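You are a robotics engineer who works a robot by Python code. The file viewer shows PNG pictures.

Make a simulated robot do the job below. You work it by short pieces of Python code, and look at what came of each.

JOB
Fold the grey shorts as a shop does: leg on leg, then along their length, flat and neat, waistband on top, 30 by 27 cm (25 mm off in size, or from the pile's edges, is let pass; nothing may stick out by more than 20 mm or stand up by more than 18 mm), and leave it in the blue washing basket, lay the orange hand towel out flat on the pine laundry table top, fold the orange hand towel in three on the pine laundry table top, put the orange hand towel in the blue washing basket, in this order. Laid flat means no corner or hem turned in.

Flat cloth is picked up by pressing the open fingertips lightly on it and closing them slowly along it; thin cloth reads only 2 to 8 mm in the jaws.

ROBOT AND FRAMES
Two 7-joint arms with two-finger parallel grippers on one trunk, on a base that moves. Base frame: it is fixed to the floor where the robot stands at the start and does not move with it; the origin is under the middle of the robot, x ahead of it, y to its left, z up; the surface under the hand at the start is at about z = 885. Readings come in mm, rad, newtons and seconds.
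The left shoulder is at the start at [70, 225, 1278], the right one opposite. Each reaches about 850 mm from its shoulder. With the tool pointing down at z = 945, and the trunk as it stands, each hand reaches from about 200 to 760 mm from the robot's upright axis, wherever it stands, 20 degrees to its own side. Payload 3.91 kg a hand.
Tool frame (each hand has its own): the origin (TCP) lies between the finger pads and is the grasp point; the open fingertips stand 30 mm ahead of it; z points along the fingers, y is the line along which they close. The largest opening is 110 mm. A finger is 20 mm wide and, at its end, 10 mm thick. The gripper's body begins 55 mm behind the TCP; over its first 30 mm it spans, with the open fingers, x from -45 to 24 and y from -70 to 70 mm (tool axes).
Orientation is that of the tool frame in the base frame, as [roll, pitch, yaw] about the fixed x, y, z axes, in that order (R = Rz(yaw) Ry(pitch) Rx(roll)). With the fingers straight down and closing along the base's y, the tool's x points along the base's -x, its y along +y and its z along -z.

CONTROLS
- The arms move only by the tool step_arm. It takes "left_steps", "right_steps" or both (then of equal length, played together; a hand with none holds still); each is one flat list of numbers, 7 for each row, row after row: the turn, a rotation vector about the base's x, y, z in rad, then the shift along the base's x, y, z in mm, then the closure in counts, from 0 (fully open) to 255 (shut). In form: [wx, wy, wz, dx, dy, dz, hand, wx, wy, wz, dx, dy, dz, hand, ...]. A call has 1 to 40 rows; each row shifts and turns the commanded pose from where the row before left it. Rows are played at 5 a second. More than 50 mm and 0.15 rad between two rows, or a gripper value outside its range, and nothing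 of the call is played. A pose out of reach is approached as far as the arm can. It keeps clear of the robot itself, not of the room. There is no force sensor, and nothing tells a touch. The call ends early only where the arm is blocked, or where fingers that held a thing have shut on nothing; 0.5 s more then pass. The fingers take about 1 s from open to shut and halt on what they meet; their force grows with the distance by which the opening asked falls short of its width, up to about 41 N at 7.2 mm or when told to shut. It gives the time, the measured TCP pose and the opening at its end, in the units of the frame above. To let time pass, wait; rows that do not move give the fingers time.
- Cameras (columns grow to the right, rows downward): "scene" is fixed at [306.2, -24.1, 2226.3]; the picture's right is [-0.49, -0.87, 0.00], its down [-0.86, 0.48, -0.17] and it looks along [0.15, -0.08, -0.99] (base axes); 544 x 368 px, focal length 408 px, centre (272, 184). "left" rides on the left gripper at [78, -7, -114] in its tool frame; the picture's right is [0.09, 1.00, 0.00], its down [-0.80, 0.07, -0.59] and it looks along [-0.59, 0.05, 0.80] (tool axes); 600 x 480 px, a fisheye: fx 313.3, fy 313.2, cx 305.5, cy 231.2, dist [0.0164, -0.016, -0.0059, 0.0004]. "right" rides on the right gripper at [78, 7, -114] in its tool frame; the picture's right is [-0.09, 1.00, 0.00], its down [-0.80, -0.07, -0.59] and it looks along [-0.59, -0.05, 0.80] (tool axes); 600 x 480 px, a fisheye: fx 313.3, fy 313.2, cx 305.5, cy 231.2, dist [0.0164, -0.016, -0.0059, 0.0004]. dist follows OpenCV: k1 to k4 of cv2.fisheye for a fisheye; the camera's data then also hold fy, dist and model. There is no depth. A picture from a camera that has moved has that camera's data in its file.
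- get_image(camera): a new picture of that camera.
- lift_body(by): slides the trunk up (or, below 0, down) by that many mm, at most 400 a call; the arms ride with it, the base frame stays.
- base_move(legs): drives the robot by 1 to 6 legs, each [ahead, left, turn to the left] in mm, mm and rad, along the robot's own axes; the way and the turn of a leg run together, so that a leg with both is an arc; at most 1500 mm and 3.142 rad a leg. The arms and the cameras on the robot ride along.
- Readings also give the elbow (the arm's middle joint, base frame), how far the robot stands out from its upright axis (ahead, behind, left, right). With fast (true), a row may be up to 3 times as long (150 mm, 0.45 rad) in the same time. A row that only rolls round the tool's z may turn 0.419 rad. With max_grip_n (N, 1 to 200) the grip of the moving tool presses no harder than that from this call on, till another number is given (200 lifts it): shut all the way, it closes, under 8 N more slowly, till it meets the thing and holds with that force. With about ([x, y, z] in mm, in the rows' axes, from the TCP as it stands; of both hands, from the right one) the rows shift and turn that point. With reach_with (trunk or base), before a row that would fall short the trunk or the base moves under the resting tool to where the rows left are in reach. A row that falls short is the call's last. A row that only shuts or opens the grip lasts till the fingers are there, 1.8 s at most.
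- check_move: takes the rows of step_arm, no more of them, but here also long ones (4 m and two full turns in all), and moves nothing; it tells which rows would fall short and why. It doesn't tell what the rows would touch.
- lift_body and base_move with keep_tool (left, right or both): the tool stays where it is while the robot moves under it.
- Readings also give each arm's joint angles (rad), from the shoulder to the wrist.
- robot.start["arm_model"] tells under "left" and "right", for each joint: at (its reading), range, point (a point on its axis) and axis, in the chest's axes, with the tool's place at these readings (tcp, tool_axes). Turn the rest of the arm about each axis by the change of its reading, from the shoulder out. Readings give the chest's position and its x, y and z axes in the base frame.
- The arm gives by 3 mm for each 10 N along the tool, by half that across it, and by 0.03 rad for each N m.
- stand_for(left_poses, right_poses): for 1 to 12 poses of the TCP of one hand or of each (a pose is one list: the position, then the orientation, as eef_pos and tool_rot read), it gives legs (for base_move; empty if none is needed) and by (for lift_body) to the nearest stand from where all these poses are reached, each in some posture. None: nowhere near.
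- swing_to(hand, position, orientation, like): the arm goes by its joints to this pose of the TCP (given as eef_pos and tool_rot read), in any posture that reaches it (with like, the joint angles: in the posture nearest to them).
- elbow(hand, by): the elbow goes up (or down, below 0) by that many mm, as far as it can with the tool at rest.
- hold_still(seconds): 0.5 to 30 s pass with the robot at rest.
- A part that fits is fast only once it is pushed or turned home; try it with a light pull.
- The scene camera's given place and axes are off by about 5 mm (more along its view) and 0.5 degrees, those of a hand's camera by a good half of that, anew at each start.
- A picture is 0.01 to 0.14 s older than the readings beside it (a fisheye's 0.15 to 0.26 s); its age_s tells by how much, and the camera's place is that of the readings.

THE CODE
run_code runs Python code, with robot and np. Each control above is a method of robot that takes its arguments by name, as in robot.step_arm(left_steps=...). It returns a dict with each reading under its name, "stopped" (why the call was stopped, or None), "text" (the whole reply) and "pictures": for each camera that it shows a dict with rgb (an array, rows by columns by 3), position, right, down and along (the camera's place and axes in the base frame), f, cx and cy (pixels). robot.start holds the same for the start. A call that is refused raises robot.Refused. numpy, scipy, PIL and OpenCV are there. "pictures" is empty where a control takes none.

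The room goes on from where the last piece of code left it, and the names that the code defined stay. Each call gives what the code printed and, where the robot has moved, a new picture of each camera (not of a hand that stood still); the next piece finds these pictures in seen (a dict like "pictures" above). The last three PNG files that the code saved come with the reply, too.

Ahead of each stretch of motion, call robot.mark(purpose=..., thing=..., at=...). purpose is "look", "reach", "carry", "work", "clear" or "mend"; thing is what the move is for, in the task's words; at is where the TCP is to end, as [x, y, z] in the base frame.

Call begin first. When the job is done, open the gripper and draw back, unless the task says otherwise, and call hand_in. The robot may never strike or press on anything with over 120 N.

Request:
begin()

```text
The code runs in /workdir/runs/start0.
t: 0.0
left_eef_pos: [482.4, 171.3, 1209.0]
left_tool_rot: [-3.141, 0.0, 3.142]
left_opening: 110.0
left_joint angles: [2.525, 0.49, -2.255, 1.731, -1.311, 0.773, 2.621]
left_elbow: [237.0, 353.0, 1492.0]
right_eef_pos: [515.1, -289.5, 1152.8]
right_tool_rot: [3.141, 0.002, -3.138]
right_opening: 110.0
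right_joint angles: [-0.721, 2.45, 0.754, 1.627, -1.339, 0.602, 2.309]
right_elbow: [239.0, -406.0, 1448.0]
trunk travel left (down, up): [-773.0, 167.0]
robot x, y, heading: [-0.0, 0.1, 0.002]
stands out: [570.0, 260.0, 430.0, 490.0]
chest position: [5.3, -0.6, 1277.4]
chest axes: [[1.0, 0.0, -0.0042], [0.0, 1.0, 0.0005], [0.0042, -0.0005, 1.0]]
at 0 s; pictures: scene, right, left
```

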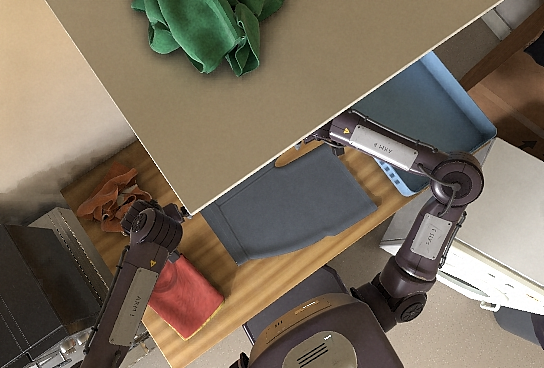

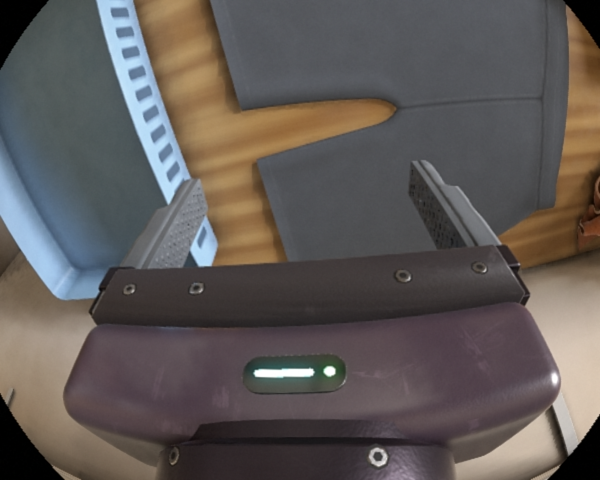

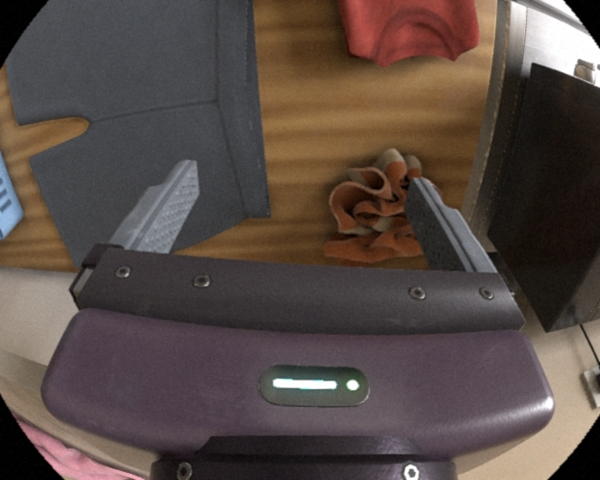

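```python
import numpy as np, cv2
from PIL import Image
print(robot.start.keys())
P=robot.start['pictures']
for k,v in P.items():
    print(k,{a:(b if a!='rgb' else b.shape) for a,b in v.items()})
Image.fromarray(P['scene']['rgb']).resize((1632,1104),Image.LANCZOS).save('s.png')
Image.fromarray(P['left']['rgb']).resize((1200,960),Image.LANCZOS).save('l.png')
Image.fromarray(P['right']['rgb']).resize((1200,960),Image.LANCZOS).save('r.png')
print(robot.start['arm_model'])
print(robot.start['text'])
```

```text
dict_keys(['stopped', 'text', 't', 'left_eef_pos', 'left_tool_rot', 'left_opening', 'left_joint angles', 'left_elbow', 'right_eef_pos', 'right_tool_rot', 'right_opening', 'right_joint angles', 'right_elbow', 'trunk travel left (down, up)', 'robot x, y, heading', 'stands out', 'chest position', 'chest axes', 'pictures', 'arm_model'])
scene {'position': array([ 306.2,  -24.1, 2226.3]), 'right': array([-0.4891, -0.8722,  0.    ]), 'down': array([-0.8596,  0.482 , -0.1698]), 'along': array([ 0.1481, -0.083 , -0.9855]), 'f': 408.5, 'cx': 272.0, 'cy': 184.0, 'age_s': 0.046, 'rgb': (368, 544, 3)}
right {'position': array([ 436.2, -282.2, 1266.2]), 'right': array([8.420e-02, 9.965e-01, 6.000e-04]), 'down': array([ 0.8001, -0.0679,  0.5961]), 'along': array([ 0.594 , -0.0497, -0.8029]), 'f': 313.3, 'cx': 305.5, 'cy': 231.2, 'fy': 313.2, 'dist': array([ 0.0164, -0.016 , -0.0059,  0.0004]), 'model': 'fisheye', 'age_s': 0.178, 'rgb': (480, 600, 3)}
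left {'position': array([ 404. ,  163.9, 1322.2]), 'right': array([-8.740e-02,  9.961e-01,  6.000e-04]), 'down': array([0.8015, 0.0699, 0.594 ]), 'along': array([ 0.5916,  0.0523, -0.8045]), 'f': 313.3, 'cx': 305.5, 'cy': 231.2, 'fy': 313.2, 'dist': array([ 0.0164, -0.016 , -0.0059,  0.0004]), 'model': 'fisheye', 'age_s': 0.178, 'rgb': (480, 600, 3)}
{'left': {'at': [2.52619, 0.48991, -2.25531, 1.73119, -1.31127, 0.77266, 2.62183], 'range': [[-1.15192, 2.96706], [-0.40143, 2.56563], [-2.56563, 2.56563], [0.03491, 2.51327], [-1.46608, 1.46608], [-2.00713, 2.00713], [-3.00197, 3.00197]], 'point': [[64.7, 155.6, 0.4], [64.7, 225.6, 0.4], [110.2, 268.0, 65.4], [231.1, 353.2, 215.8], [424.9, 146.6, 179.0], [470.8, 172.6, 125.6], [471.2, 172.6, 70.6]], 'axis': [[0.0, -1.0, 0.0005], [-0.819, 0.0003, 0.5738], [-0.5063, -0.471, -0.7224], [0.4637, 0.5576, -0.6885], [-0.616, -0.3557, -0.7029], [-0.4965, 0.868, -0.0041], [-0.0079, 0.0002, 1.0]], 'slides': [False, False, False, False, False, False, False], 'tcp': [472.3, 172.5, -64.4], 'tool_axes': [[-1.0, 0.0001, -0.0079], [0.0001, 1.0, -0.0002], [0.0079, -0.0002, -1.0]]}, 'right': {'at': [-0.72047, 2.44992, 0.75451, 1.62682, -1.33849, 0.60127, 2.30942], 'range': [[-1.15192, 2.96706], [-0.40143, 2.56563], [-2.56563, 2.56563], [0.03491, 2.51327], [-1.46608, 1.46608], [-2.00713, 2.00713], [-3.00197, 3.00197]], 'point': [[64.7, -154.4, 0.5], [64.7, -224.4, 0.6], [110.2, -281.7, 52.9], [233.1, -405.1, 172.0], [474.1, -257.0, 131.7], [503.4, -288.3, 70.2], [504.0, -288.3, 15.2]], 'axis': [[0.0, -1.0, 0.0005], [-0.7542, 0.0003, 0.6566], [0.5057, -0.6375, 0.5812], [-0.2114, 0.5616, 0.7999], [0.5517, -0.607, 0.572], [0.7365, 0.6764, 0.0075], [0.0107, -0.0005, -0.9999]], 'slides': [False, False, False, False, False, False, False], 'tcp': [505.5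, -288.4, -119.8], 'tool_axes': [[-0.9999, -0.0042, -0.0107], [-0.0042, 1.0, -0.0006], [0.0107, -0.0005, -0.9999]]}}
t: 0.0
left_eef_pos: [482.4, 171.3, 1209.0]
left_tool_rot: [-3.141, 0.0, 3.142]
left_opening: 110.0
left_joint angles: [2.525, 0.49, -2.255, 1.731, -1.311, 0.773, 2.621]
left_elbow: [237.0, 353.0, 1492.0]
right_eef_pos: [515.1, -289.5, 1152.8]
right_tool_rot: [3.141, 0.002, -3.138]
right_opening: 110.0
right_joint angles: [-0.721, 2.45, 0.754, 1.627, -1.339, 0.602, 2.309]
right_elbow: [239.0, -406.0, 1448.0]
trunk travel left (down, up): [-773.0, 167.0]
robot x, y, heading: [-0.0, 0.1, 0.002]
stands out: [570.0, 260.0, 430.0, 490.0]
chest position: [5.3, -0.6, 1277.4]
chest axes: [[1.0, 0.0, -0.0042], [0.0, 1.0, 0.0005], [0.0042, -0.0005, 1.0]]
at 0 s; pictures: s.png, l.png, r.png
```

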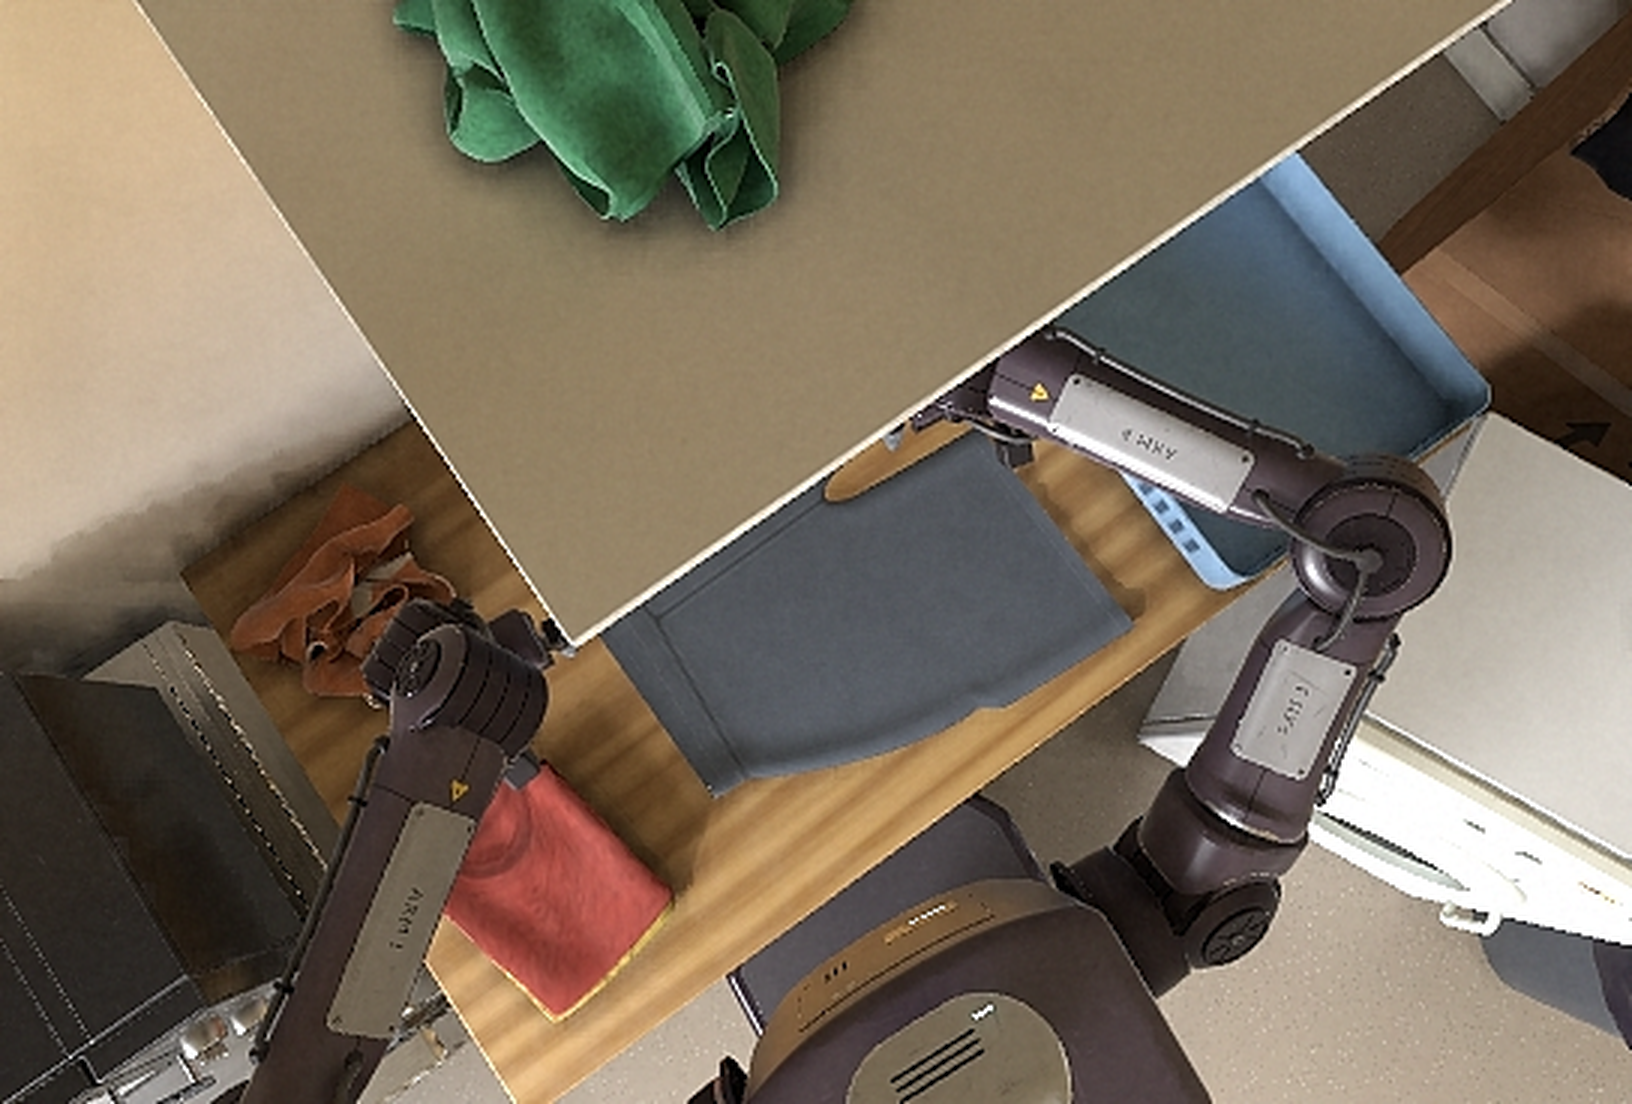

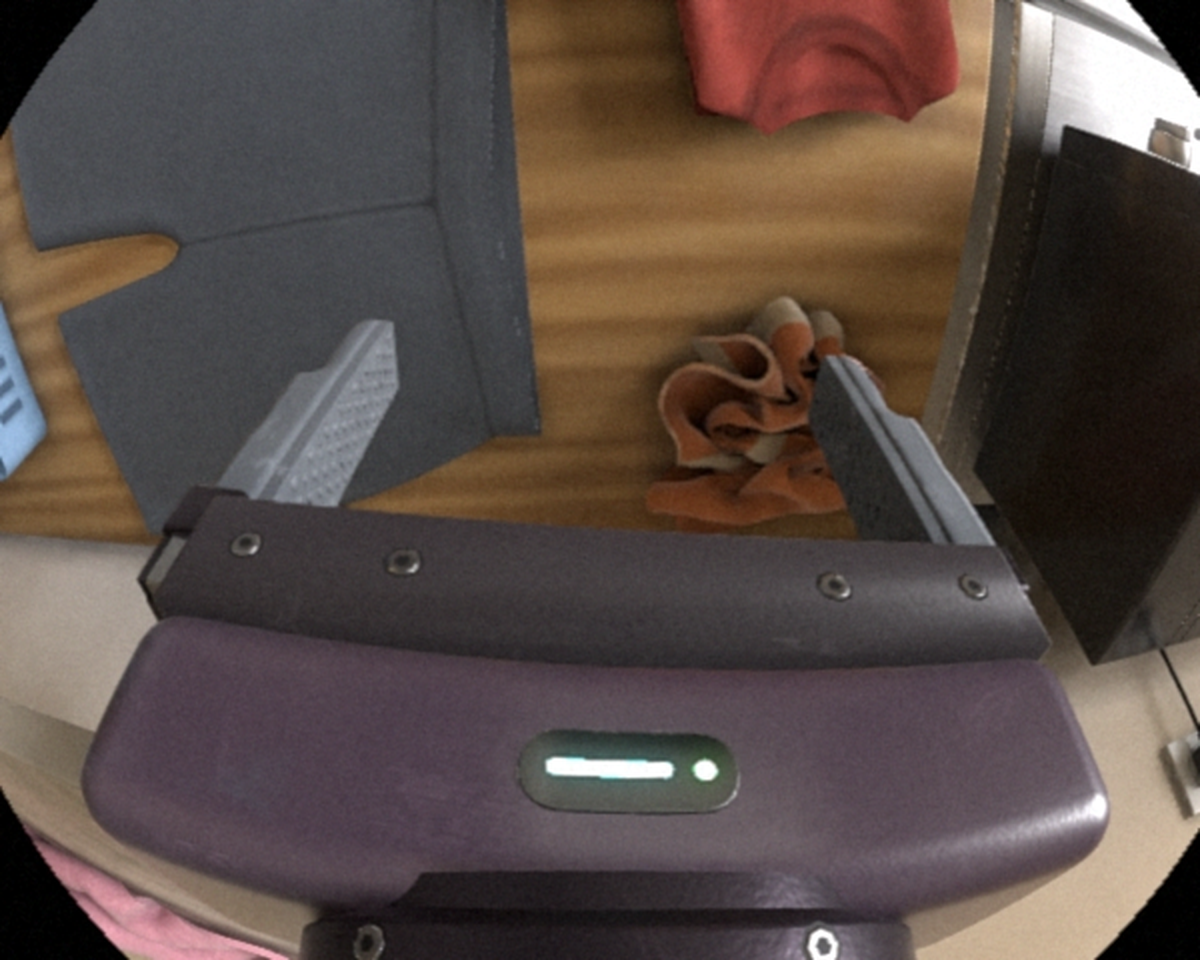

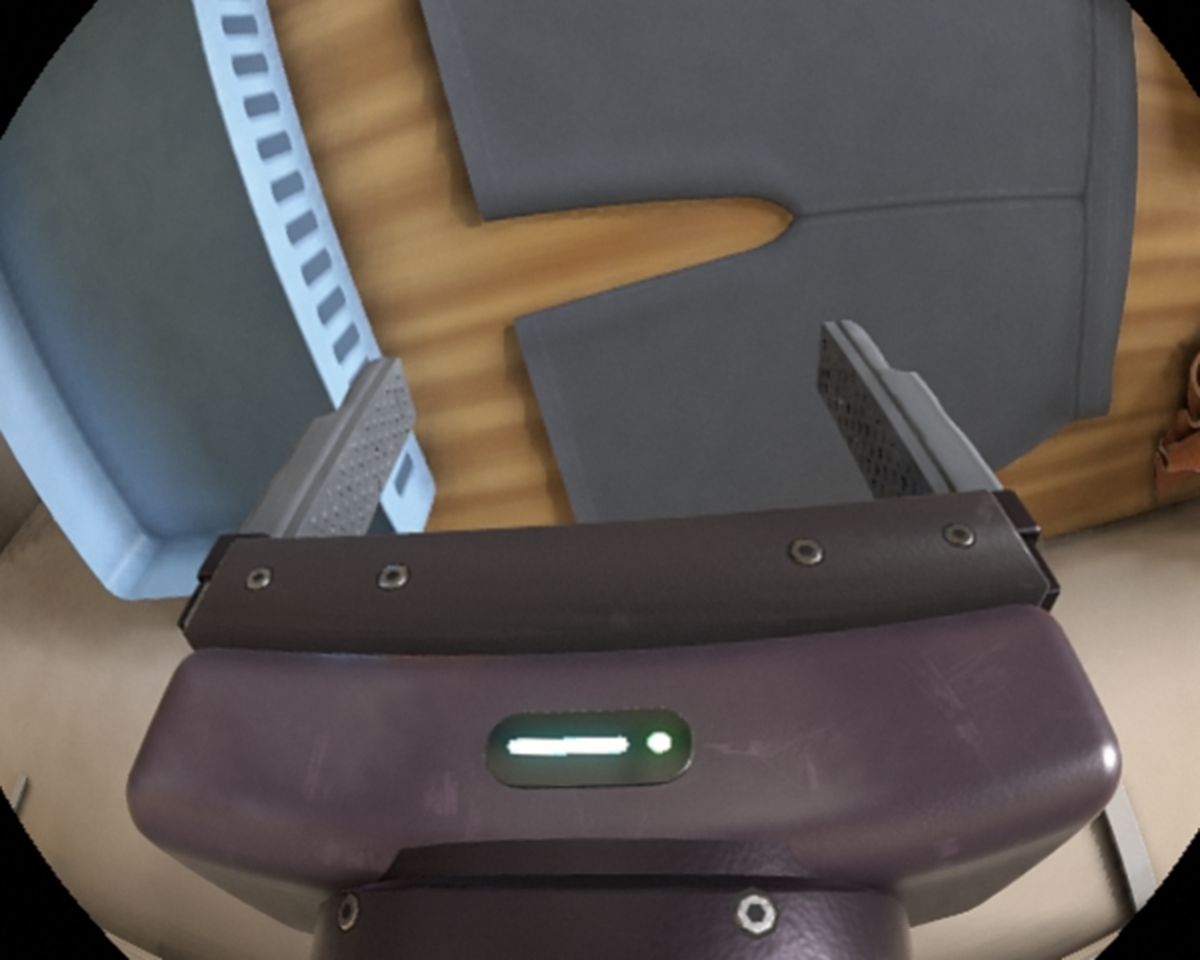

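```python
from scipy.spatial.transform import Rotation as Rot
def ray(c,u,v):
    x=(u-c['cx'])/c['f']; y=(v-c['cy'])/c.get('fy',c['f'])
    if c.get('model')=='fisheye':
        rd=np.hypot(x,y); th=rd; k=c['dist']
        for _ in range(20):
            f=th*(1+k[0]*th**2+k[1]*th**4+k[2]*th**6+k[3]*th**8)-rd
            df=1+3*k[0]*th**2+5*k[1]*th**4+7*k[2]*th**6+9*k[3]*th**8
            th-=f/df
        s=np.sin(th)/max(rd,1e-9); d=np.array([x*s,y*s,np.cos(th)])
    else: d=np.array([x,y,1.])
    w=d[0]*np.array(c['right'])+d[1]*np.array(c['down'])+d[2]*np.array(c['along'])
    return w/np.linalg.norm(w)
def hit(c,u,v,z=885):
    r=ray(c,u,v); p=np.array(c['position']); return p+r*(z-p[2])/r[2]
def proj(c,X):
    X=np.asarray(X,float)-c['position']
    x=X@c['right'];y=X@c['down'];z=X@c['along']
    if c.get('model')=='fisheye':
        r=np.hypot(x,y); th=np.arctan2(r,z);k=c['dist']
        td=th*(1+k[0]*th**2+k[1]*th**4+k[2]*th**6+k[3]*th**8)
        s=td/np.maximum(r,1e-9); s=np.where(th>1.45,1e3,s)
        return c['cx']+c['f']*x*s, c['cy']+c['fy']*y*s
    return c['cx']+c['f']*x/z, c['cy']+c['f']*y/z
def tri(obs):
    A=np.zeros((3,3));b=np.zeros(3)
    for c,u,v in obs:
        r=ray(c,u,v);M=np.eye(3)-np.outer(r,r);A+=M;b+=M@c['position']
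    X=np.linalg.solve(A,b)
    return X,[round(float(np.linalg.norm(np.cross(X-c['position'],ray(c,u,v)))),1) for c,u,v in obs]
def ortho(c,z=885,xr=(100,900),yr=(-850,550),s=1.0,grid=100,name=None,gain=1.0):
    xs=np.arange(xr[1],xr[0],-1/s); ys=np.arange(yr[1],yr[0],-1/s)
    Y,X=np.meshgrid(ys,xs); Pn=np.stack([X,Y,np.full_like(X,z)],-1)
    u,v=proj(c,Pn)
    im=cv2.remap(c['rgb'],u.astype(np.float32),v.astype(np.float32),cv2.INTER_CUBIC)
    if gain!=1: im=np.clip(im.astype(float)*gain,0,255).astype(np.uint8)
    if grid:
        ov=im.copy()
        for x in range(int(np.ceil(xr[0]/grid))*grid,xr[1]+1,grid):
            r=int(round((xr[1]-x)*s)); cv2.line(ov,(0,r),(im.shape[1],r),(255,255,0),1)
        for y in range(int(np.ceil(yr[0]/grid))*grid,yr[1]+1,grid):
            q=int(round((yr[1]-y)*s)); cv2.line(ov,(q,0),(q,im.shape[0]),(255,255,0),1)
        im=cv2.addWeighted(im,0.75,ov,0.25,0)
        for x in range(int(np.ceil(xr[0]/grid))*grid,xr[1]+1,grid):
            r=int(round((xr[1]-x)*s)); cv2.putText(im,str(x),(2,r-2),0,0.45,(0,255,255),1)
        for y in range(int(np.ceil(yr[0]/grid))*grid,yr[1]+1,grid):
            q=int(round((yr[1]-y)*s)); cv2.putText(im,str(y),(q+2,12),0,0.45,(0,255,255),1)
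    if name: Image.fromarray(im).save(name)
    return im
S0,L0,R0=P['scene'],P['left'],P['right']
print('crotch',tri([(L0,178/2,246/2),(R0,793/2,217/2),(S0,826/3,490/3)]))
print('crotch LR',tri([(L0,178/2,246/2),(R0,793/2,217/2)]))
print('near inner hem',tri([(L0,38/2,250/2),(R0,483/2,221/2)]))
print('far inner hem',tri([(L0,59/2,316/2),(R0,514/2,320/2)]))
print('far waist',tri([(L0,541/2,434/2),(R0,1109/2,414/2)]))
print('waist seam',tri([(L0,434/2,205/2),(R0,1084/2,194/2)]))
ortho(S0,name='os.png');ortho(L0,name='ol.png');ortho(R0,name='or.png')
```

```text
crotch (array([ 544.56323517, -179.44578587,  889.60373468]), [10.1, 8.2, 18.0])
crotch LR (array([ 534.87205617, -178.21778392,  890.9083408 ]), [1.1, 1.1])
near inner hem (array([ 521.93173905, -367.33396105,  892.34416433]), [2.4, 2.4])
far inner hem (array([ 592.05548206, -358.50616849,  891.52607539]), [0.9, 0.9])
far waist (array([692.04999765, 131.96494821, 898.71018479]), [0.3, 0.3])
waist seam (array([507.68654939,  48.8604392 , 890.34333317]), [1.2, 1.2])
at 0 s; pictures: os.png, ol.png, or.png
```

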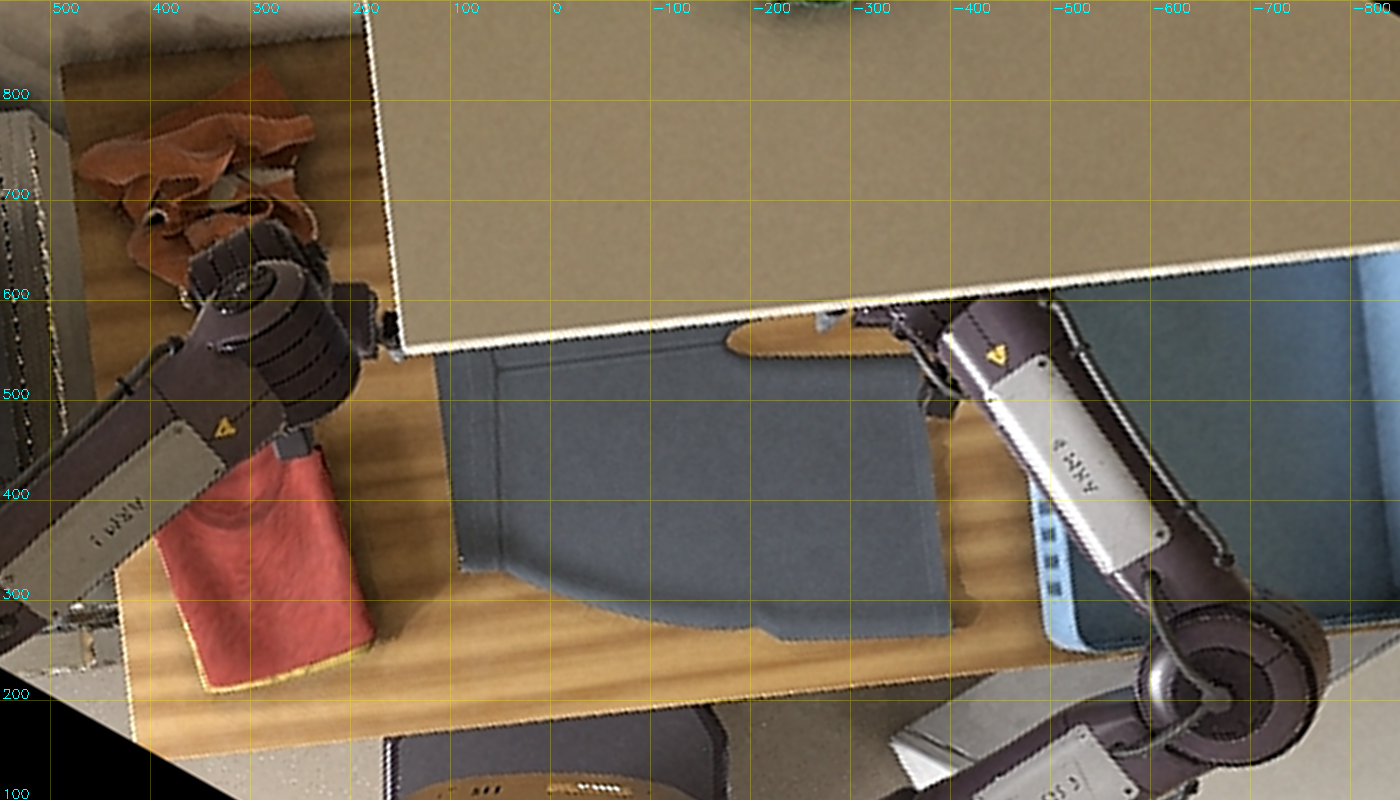

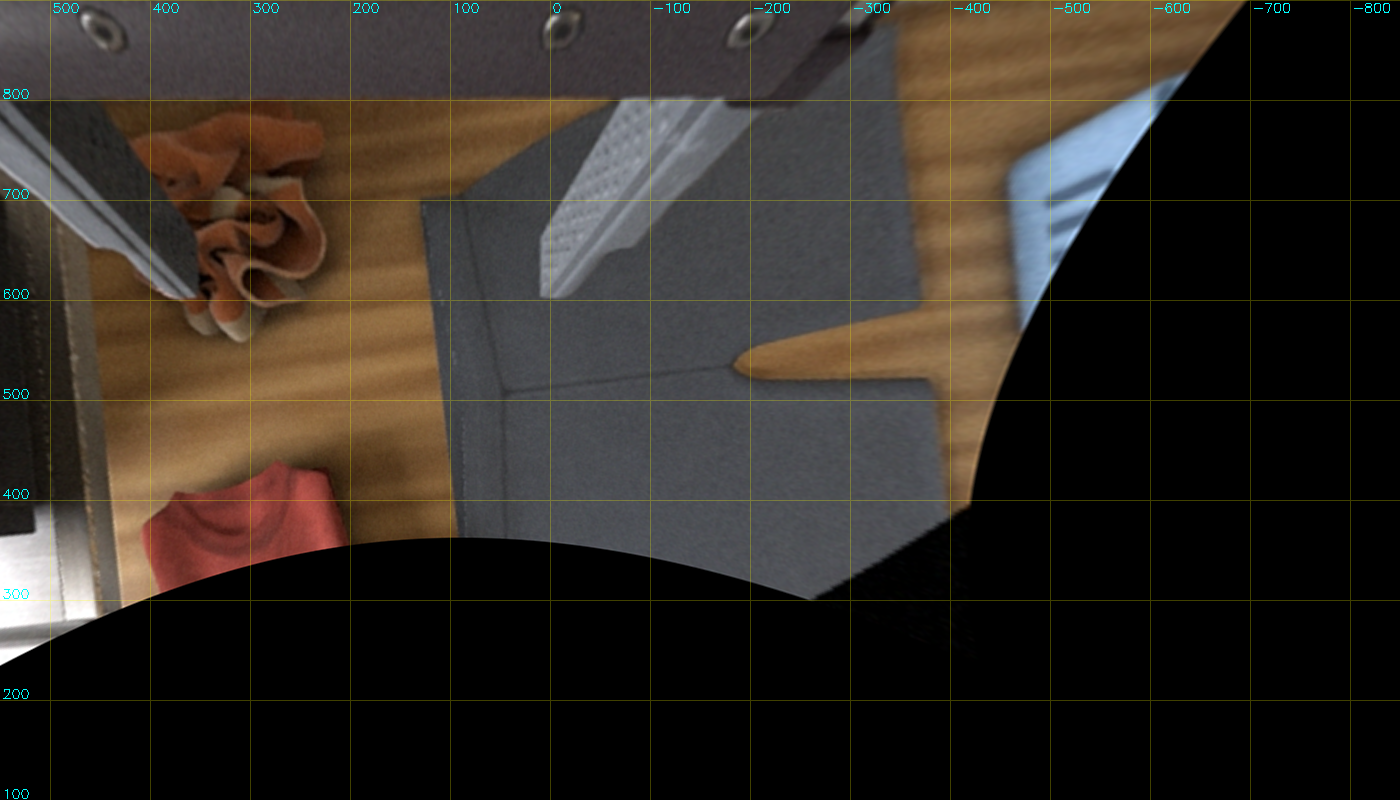

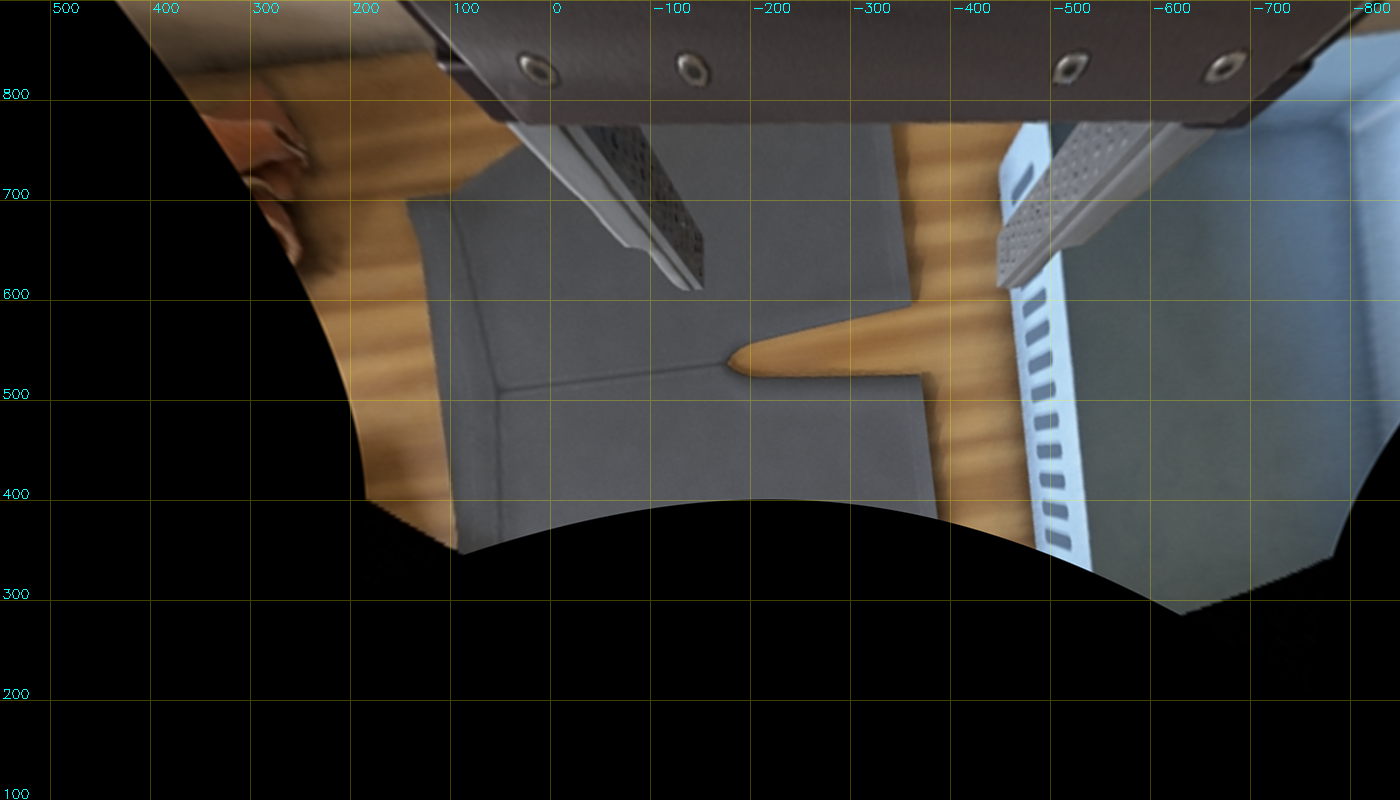

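```python
def crop(c,box,s=4,name='c.png',gamma=1.0):
    im=c['rgb'][box[1]:box[3],box[0]:box[2]]
    if gamma!=1: im=(255*(im/255.)**gamma).astype(np.uint8)
    Image.fromarray(im).resize((im.shape[1]*s,im.shape[0]*s),Image.BICUBIC).save(name)
crop(L0,(0,280,200,480),5,'c1.png',0.8)
crop(R0,(0,280,600,480),2,'c2.png',0.8)
# scene plane of the shelf front edge
a=ray(S0,575/3,648/3);b=ray(S0,1512/3,0);n=np.cross(a,b)
for uv in [(0,351),(0,374),(0,390),(20,415),(80,455),(140,478),(40,385)]:
    r=ray(L0,*uv); t=((S0['position']-L0['position'])@n)/(r@n)
    # wall: e1.X = w
    e1=np.array([np.cos(.113),np.sin(.113),0]); w=e1@np.array([812,490,0])
    tw=(w-e1@L0['position'])/(e1@r)
    print(uv,r.round(3),(L0['position']+t*r).round(),(L0['position']+tw*r).round())
for z in (1450,1550,1650,1750,1850):
    print(z,hit(S0,575/3,648/3,z).round(),hit(S0,1512/3,0,z).round(),hit(S0,135/3,0,z).round())
```

```text
(0, 351) [ 0.616 -0.76  -0.207] [ 472.   80. 1299.] [ 921. -474. 1149.]
(0, 374) [ 0.645 -0.749 -0.15 ] [ 470.   88. 1307.] [ 917. -432. 1203.]
(0, 390) [ 0.662 -0.742 -0.108] [ 468.   92. 1312.] [ 914. -408. 1239.]
(20, 415) [ 0.721 -0.688 -0.08 ] [ 466.  105. 1315.] [ 903. -312. 1267.]
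(80, 455) [ 0.843 -0.533 -0.064] [ 463.  126. 1318.] [ 883. -139. 1286.]
(140, 478) [ 0.925 -0.374 -0.066] [ 462.  141. 1318.] [ 870.  -25. 1289.]
(40, 385) [ 0.725 -0.659 -0.198] [ 468.  106. 1305.] [ 900. -287. 1187.]
1450 [ 444.   74. 1450.] [ 526. -703. 1450.] [ 995.  134. 1450.]
1550 [ 426.   61. 1550.] [ 498. -616. 1550.] [ 907.  113. 1550.]
1650 [ 408.   49. 1650.] [ 469. -528. 1650.] [ 818.   93. 1650.]
1750 [ 391.   36. 1750.] [ 441. -441. 1750.] [ 729.   73. 1750.]
1850 [ 373.   23. 1850.] [ 413. -353. 1850.] [ 640.   52. 1850.]
at 0 s; pictures: c1.png, c2.png
```

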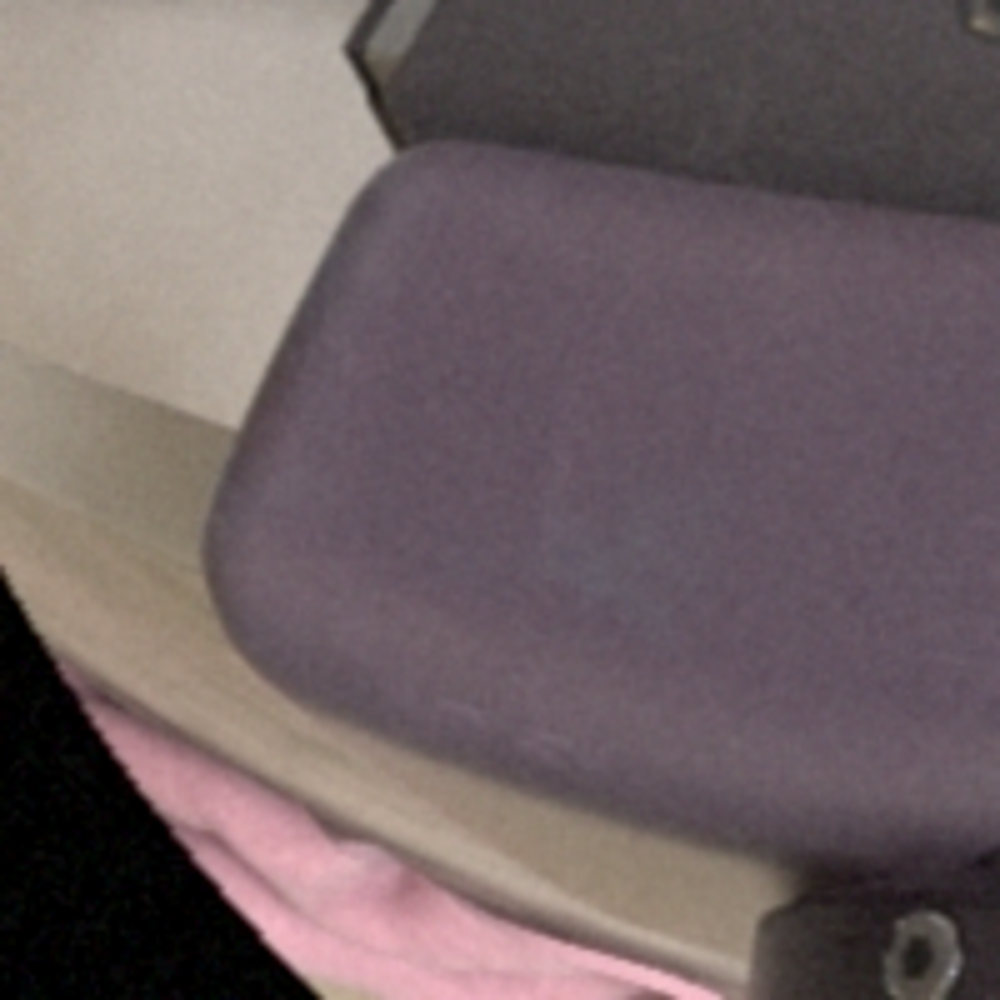

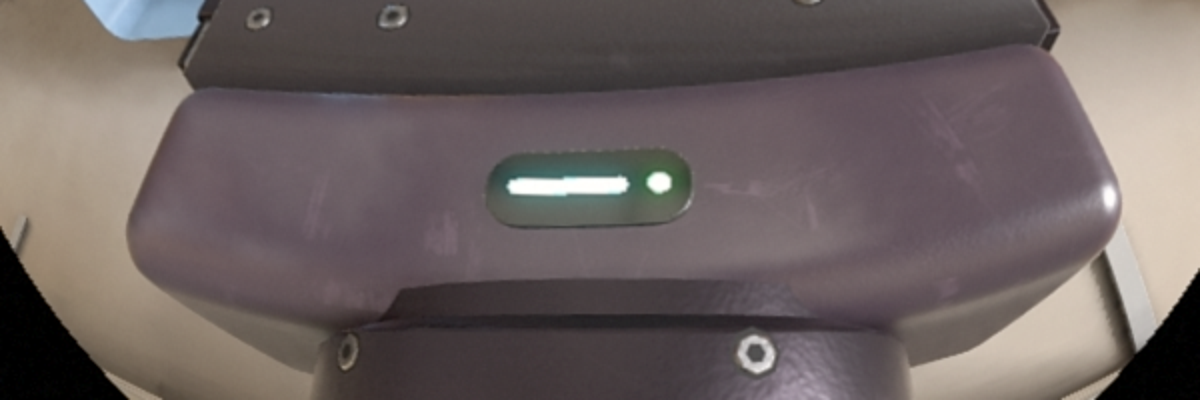

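```python
def pano(c,name,az=(70,-80),el=(25,-45),s=8,gamma=0.8):
    A=np.radians(np.arange(az[0],az[1],-1/s));E=np.radians(np.arange(el[0],el[1],-1/s))
    AA,EE=np.meshgrid(A,E)
    D=np.stack([np.cos(EE)*np.cos(AA),np.cos(EE)*np.sin(AA),np.sin(EE)],-1)
    u,v=proj(c,c['position']+1000*D)
    im=cv2.remap(c['rgb'],u.astype(np.float32),v.astype(np.float32),cv2.INTER_CUBIC)
    im=(255*(im/255.)**gamma).astype(np.uint8)
    Image.fromarray(im).save(name)
e1=np.array([np.cos(.113),np.sin(.113),0]);e2=np.array([-np.sin(.113),np.cos(.113),0])
def wallmap(c,w,name,yr=(700,-1100),zr=(1500,850),s=0.8):
    Y,Z=np.meshgrid(np.arange(yr[0],yr[1],-1/s),np.arange(zr[0],zr[1],-1/s))
    X=w*e1+Y[...,None]*e2+Z[...,None]*np.array([0,0,1.])
    u,v=proj(c,X)
    im=cv2.remap(c['rgb'],u.astype(np.float32),v.astype(np.float32),cv2.INTER_CUBIC)
    for z in range(900,zr[0],100):
        r=int((zr[0]-z)*s);cv2.line(im,(0,r),(25,r),(255,255,0),1);cv2.putText(im,str(z),(26,r+4),0,0.45,(0,255,255),1)
    for y in range(-1000,yr[0],100):
        q=int((yr[0]-y)*s);cv2.line(im,(q,0),(q,15),(255,255,0),1);cv2.putText(im,str(y),(q+2,26),0,0.45,(0,255,255),1)
    Image.fromarray(im).save(name)
wallmap(R0,865,'wr.png');wallmap(L0,865,'wl.png')
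a=R0['rgb'][360:480,0:130];b=R0['rgb'][360:480,470:600]
Image.fromarray(np.hstack([a,b])).resize((1560,720),Image.BICUBIC).save('c1.png')
```

```text
at 0 s; pictures: wr.png, wl.png, c1.png
```

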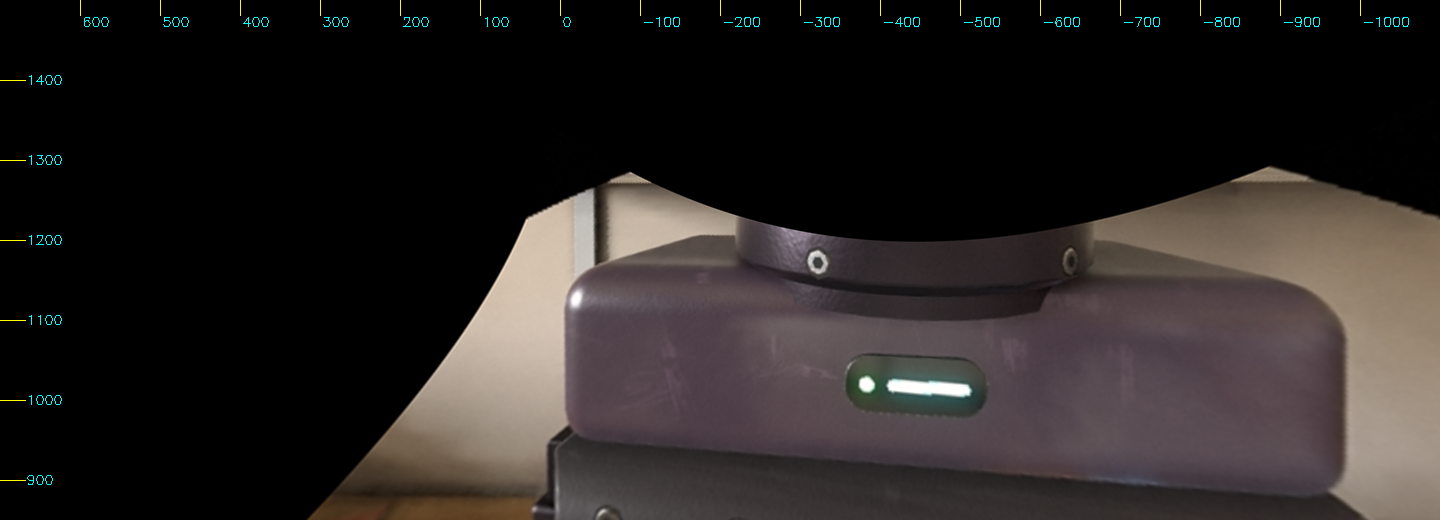

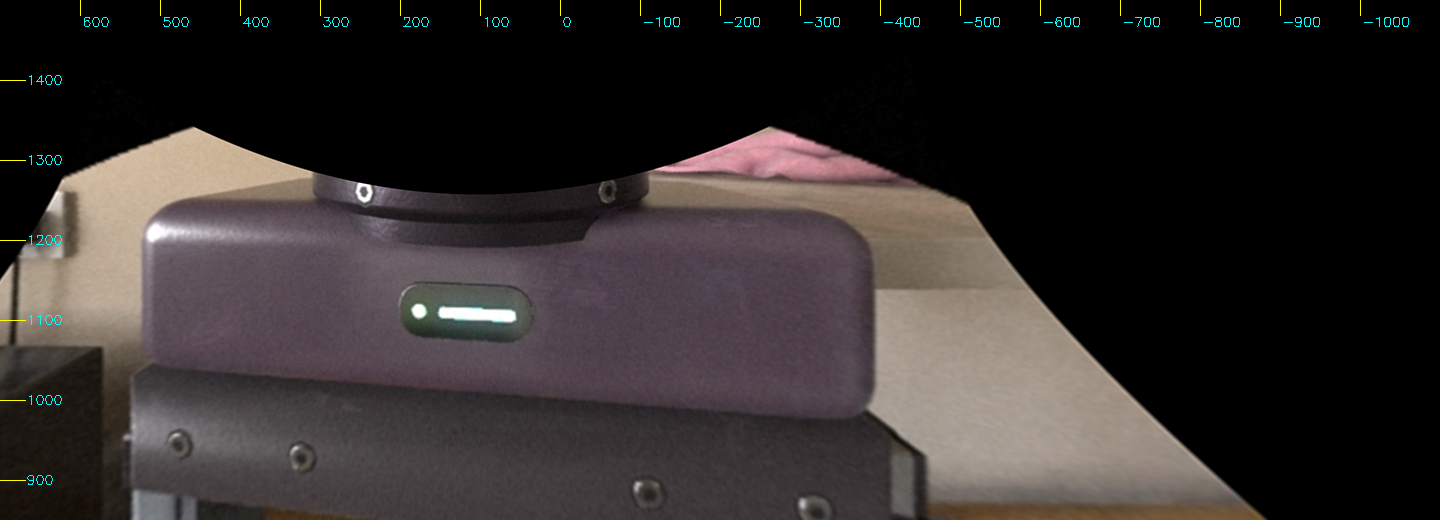

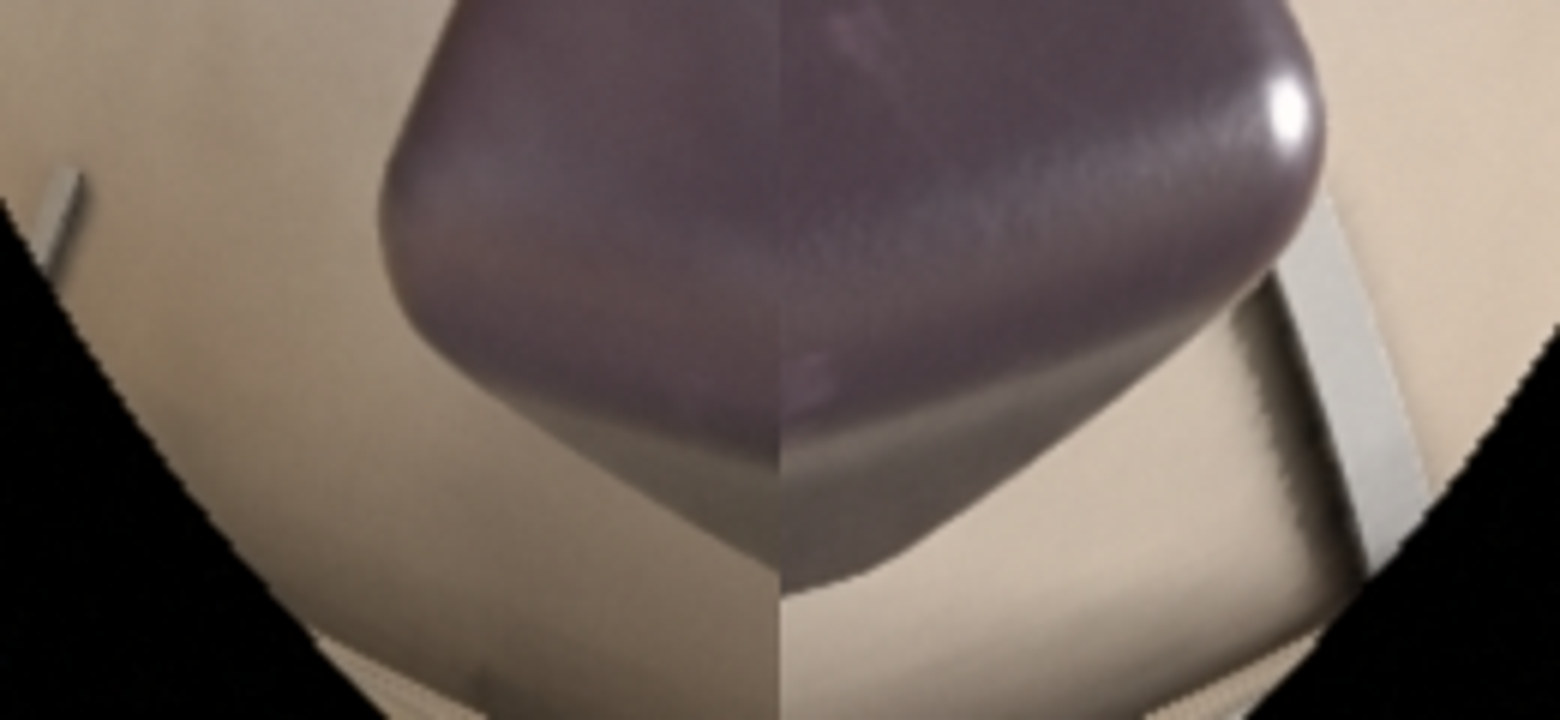

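```python
TH=0.113
e1=np.array([np.cos(TH),np.sin(TH),0]);e2=np.array([-np.sin(TH),np.cos(TH),0]);e3=np.array([0,0,1.])
E=np.stack([e1,e2,e3],1)
def B(a,b,z): return E@np.array([a,b,z],float)
def T(X): return np.asarray(X,float)@E
# scene correction (small rotation)
from scipy.optimize import least_squares
pts=[((826/3,490/3),(534.9,-178.2,891)),((657/3,617/3),(507.7,48.9,891))]
def corr(c,rv):
    R=Rot.from_rotvec(rv).as_matrix(); d=dict(c)
    for k in('right','down','along'): d[k]=R@np.array(c[k])
    return d
def res(rv):
    c=corr(S0,rv); return np.concatenate([(hit(c,*uv,X[2])-X)[:2] for uv,X in pts]+[np.array(rv)*200])
RV=least_squares(res,[0,0,0]).x; print(RV,res(RV))
def SC(c): return corr(c,RV)
def tmap(c,z=890,ar=(100,900),br=(-950,450),s=1.0,grid=100,name=None,gamma=1.0):
    if c.get('model')!='fisheye': c=SC(c)
    A=np.arange(ar[1],ar[0],-1/s); Bb=np.arange(br[1],br[0],-1/s)
    Y,X=np.meshgrid(Bb,A); Pn=np.stack([X,Y,np.full_like(X,z)],-1)@E.T
    u,v=proj(c,Pn)
    im=cv2.remap(c['rgb'],u.astype(np.float32),v.astype(np.float32),cv2.INTER_CUBIC)
    if gamma!=1: im=(255*(im/255.)**gamma).astype(np.uint8)
    if grid:
        ov=im.copy()
        xs=range(int(np.ceil(ar[0]/grid))*grid,ar[1]+1,grid); ys=range(int(np.ceil(br[0]/grid))*grid,br[1]+1,grid)
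        for x in xs: r=int(round((ar[1]-x)*s)); cv2.line(ov,(0,r),(im.shape[1],r),(255,255,0),1)
        for y in ys: q=int(round((br[1]-y)*s)); cv2.line(ov,(q,0),(q,im.shape[0]),(255,255,0),1)
        im=cv2.addWeighted(im,0.78,ov,0.22,0)
        for x in xs: r=int(round((ar[1]-x)*s)); cv2.putText(im,str(x),(2,r-2),0,0.45,(0,255,255),1)
        for y in ys: q=int(round((br[1]-y)*s)); cv2.putText(im,str(y),(q+2,12),0,0.45,(0,255,255),1)
    if name: Image.fromarray(im).save(name)
    return im
tmap(S0,name='os.png');tmap(L0,name='ol.png');tmap(R0,name='or.png')
AM=robot.start['arm_model']
def fk(h,q,cp,ca):
    m=AM[h];R=np.eye(3);t=np.zeros(3);ps=[];ax=[]
    for i in range(7):
        p=R@np.array(m['point'][i])+t; a=R@np.array(m['axis'][i]);a/=np.linalg.norm(a)
        Ri=Rot.from_rotvec(a*(q[i]-m['at'][i])).as_matrix()
        ps.append(p);ax.append(a);R=Ri@R;t=Ri@(t-p)+p
    C=np.array(ca).T;cp=np.array(cp)
    return C@(R@np.array(m['tcp'])+t)+cp, C@R@np.array(m['tool_axes']).T, np.array(ps)@C.T+cp, np.array(ax)@C.T
st=robot.start
for h in('left','right'):
    p,R,ps,ax=fk(h,st[h+'_joint angles'],st['chest position'],st['chest axes']);print(p.round(),R.round(2),T(ps).round())
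for nm,uv,z in [('washer bottom corner',(1143,740),0),('base corner',(985,797),300),('base corner l',(728,975),300),('washer top',(1485,412),850),('washer top2',(1365,715),850),('washer top3',(1632,865),850)]:
    print(nm,hit(SC(S0),uv[0]/3,uv[1]/3,z).round())
```

```text
[ 0.00181491  0.01737932 -0.01004426] [ 2.11873121 -1.90340188 -1.67845153  1.92583349  0.3629817   3.47586361
 -2.00885171]
[ 477.  172. 1211.] [[-1.  0.  0.]
 [ 0.  1. -0.]
 [-0. -0. -1.]] [[  87.  146. 1278.]
 [  95.  216. 1278.]
 [ 145.  253. 1342.]
 [ 276.  323. 1492.]
 [ 445.   96. 1454.]
 [ 493.  117. 1401.]
 [ 493.  117. 1346.]]
[ 510. -289. 1155.] [[-1. -0.  0.]
 [-0.  1. -0.]
 [-0. -0. -1.]] [[  52. -162. 1278.]
 [  44. -231. 1278.]
 [  83. -294. 1330.]
 [ 192. -430. 1448.]
 [ 448. -310. 1407.]
 [ 473. -345. 1345.]
 [ 473. -345. 1290.]]
washer bottom corner [  10. -550.    0.]
base corner [  98. -221.  300.]
base corner l [ 66. 252. 300.]
washer top [ 244. -896.  850.]
washer top2 [  23. -580.  850.]
washer top3 [-259. -744.  850.]
at 0 s; pictures: os.png, ol.png, or.png
```

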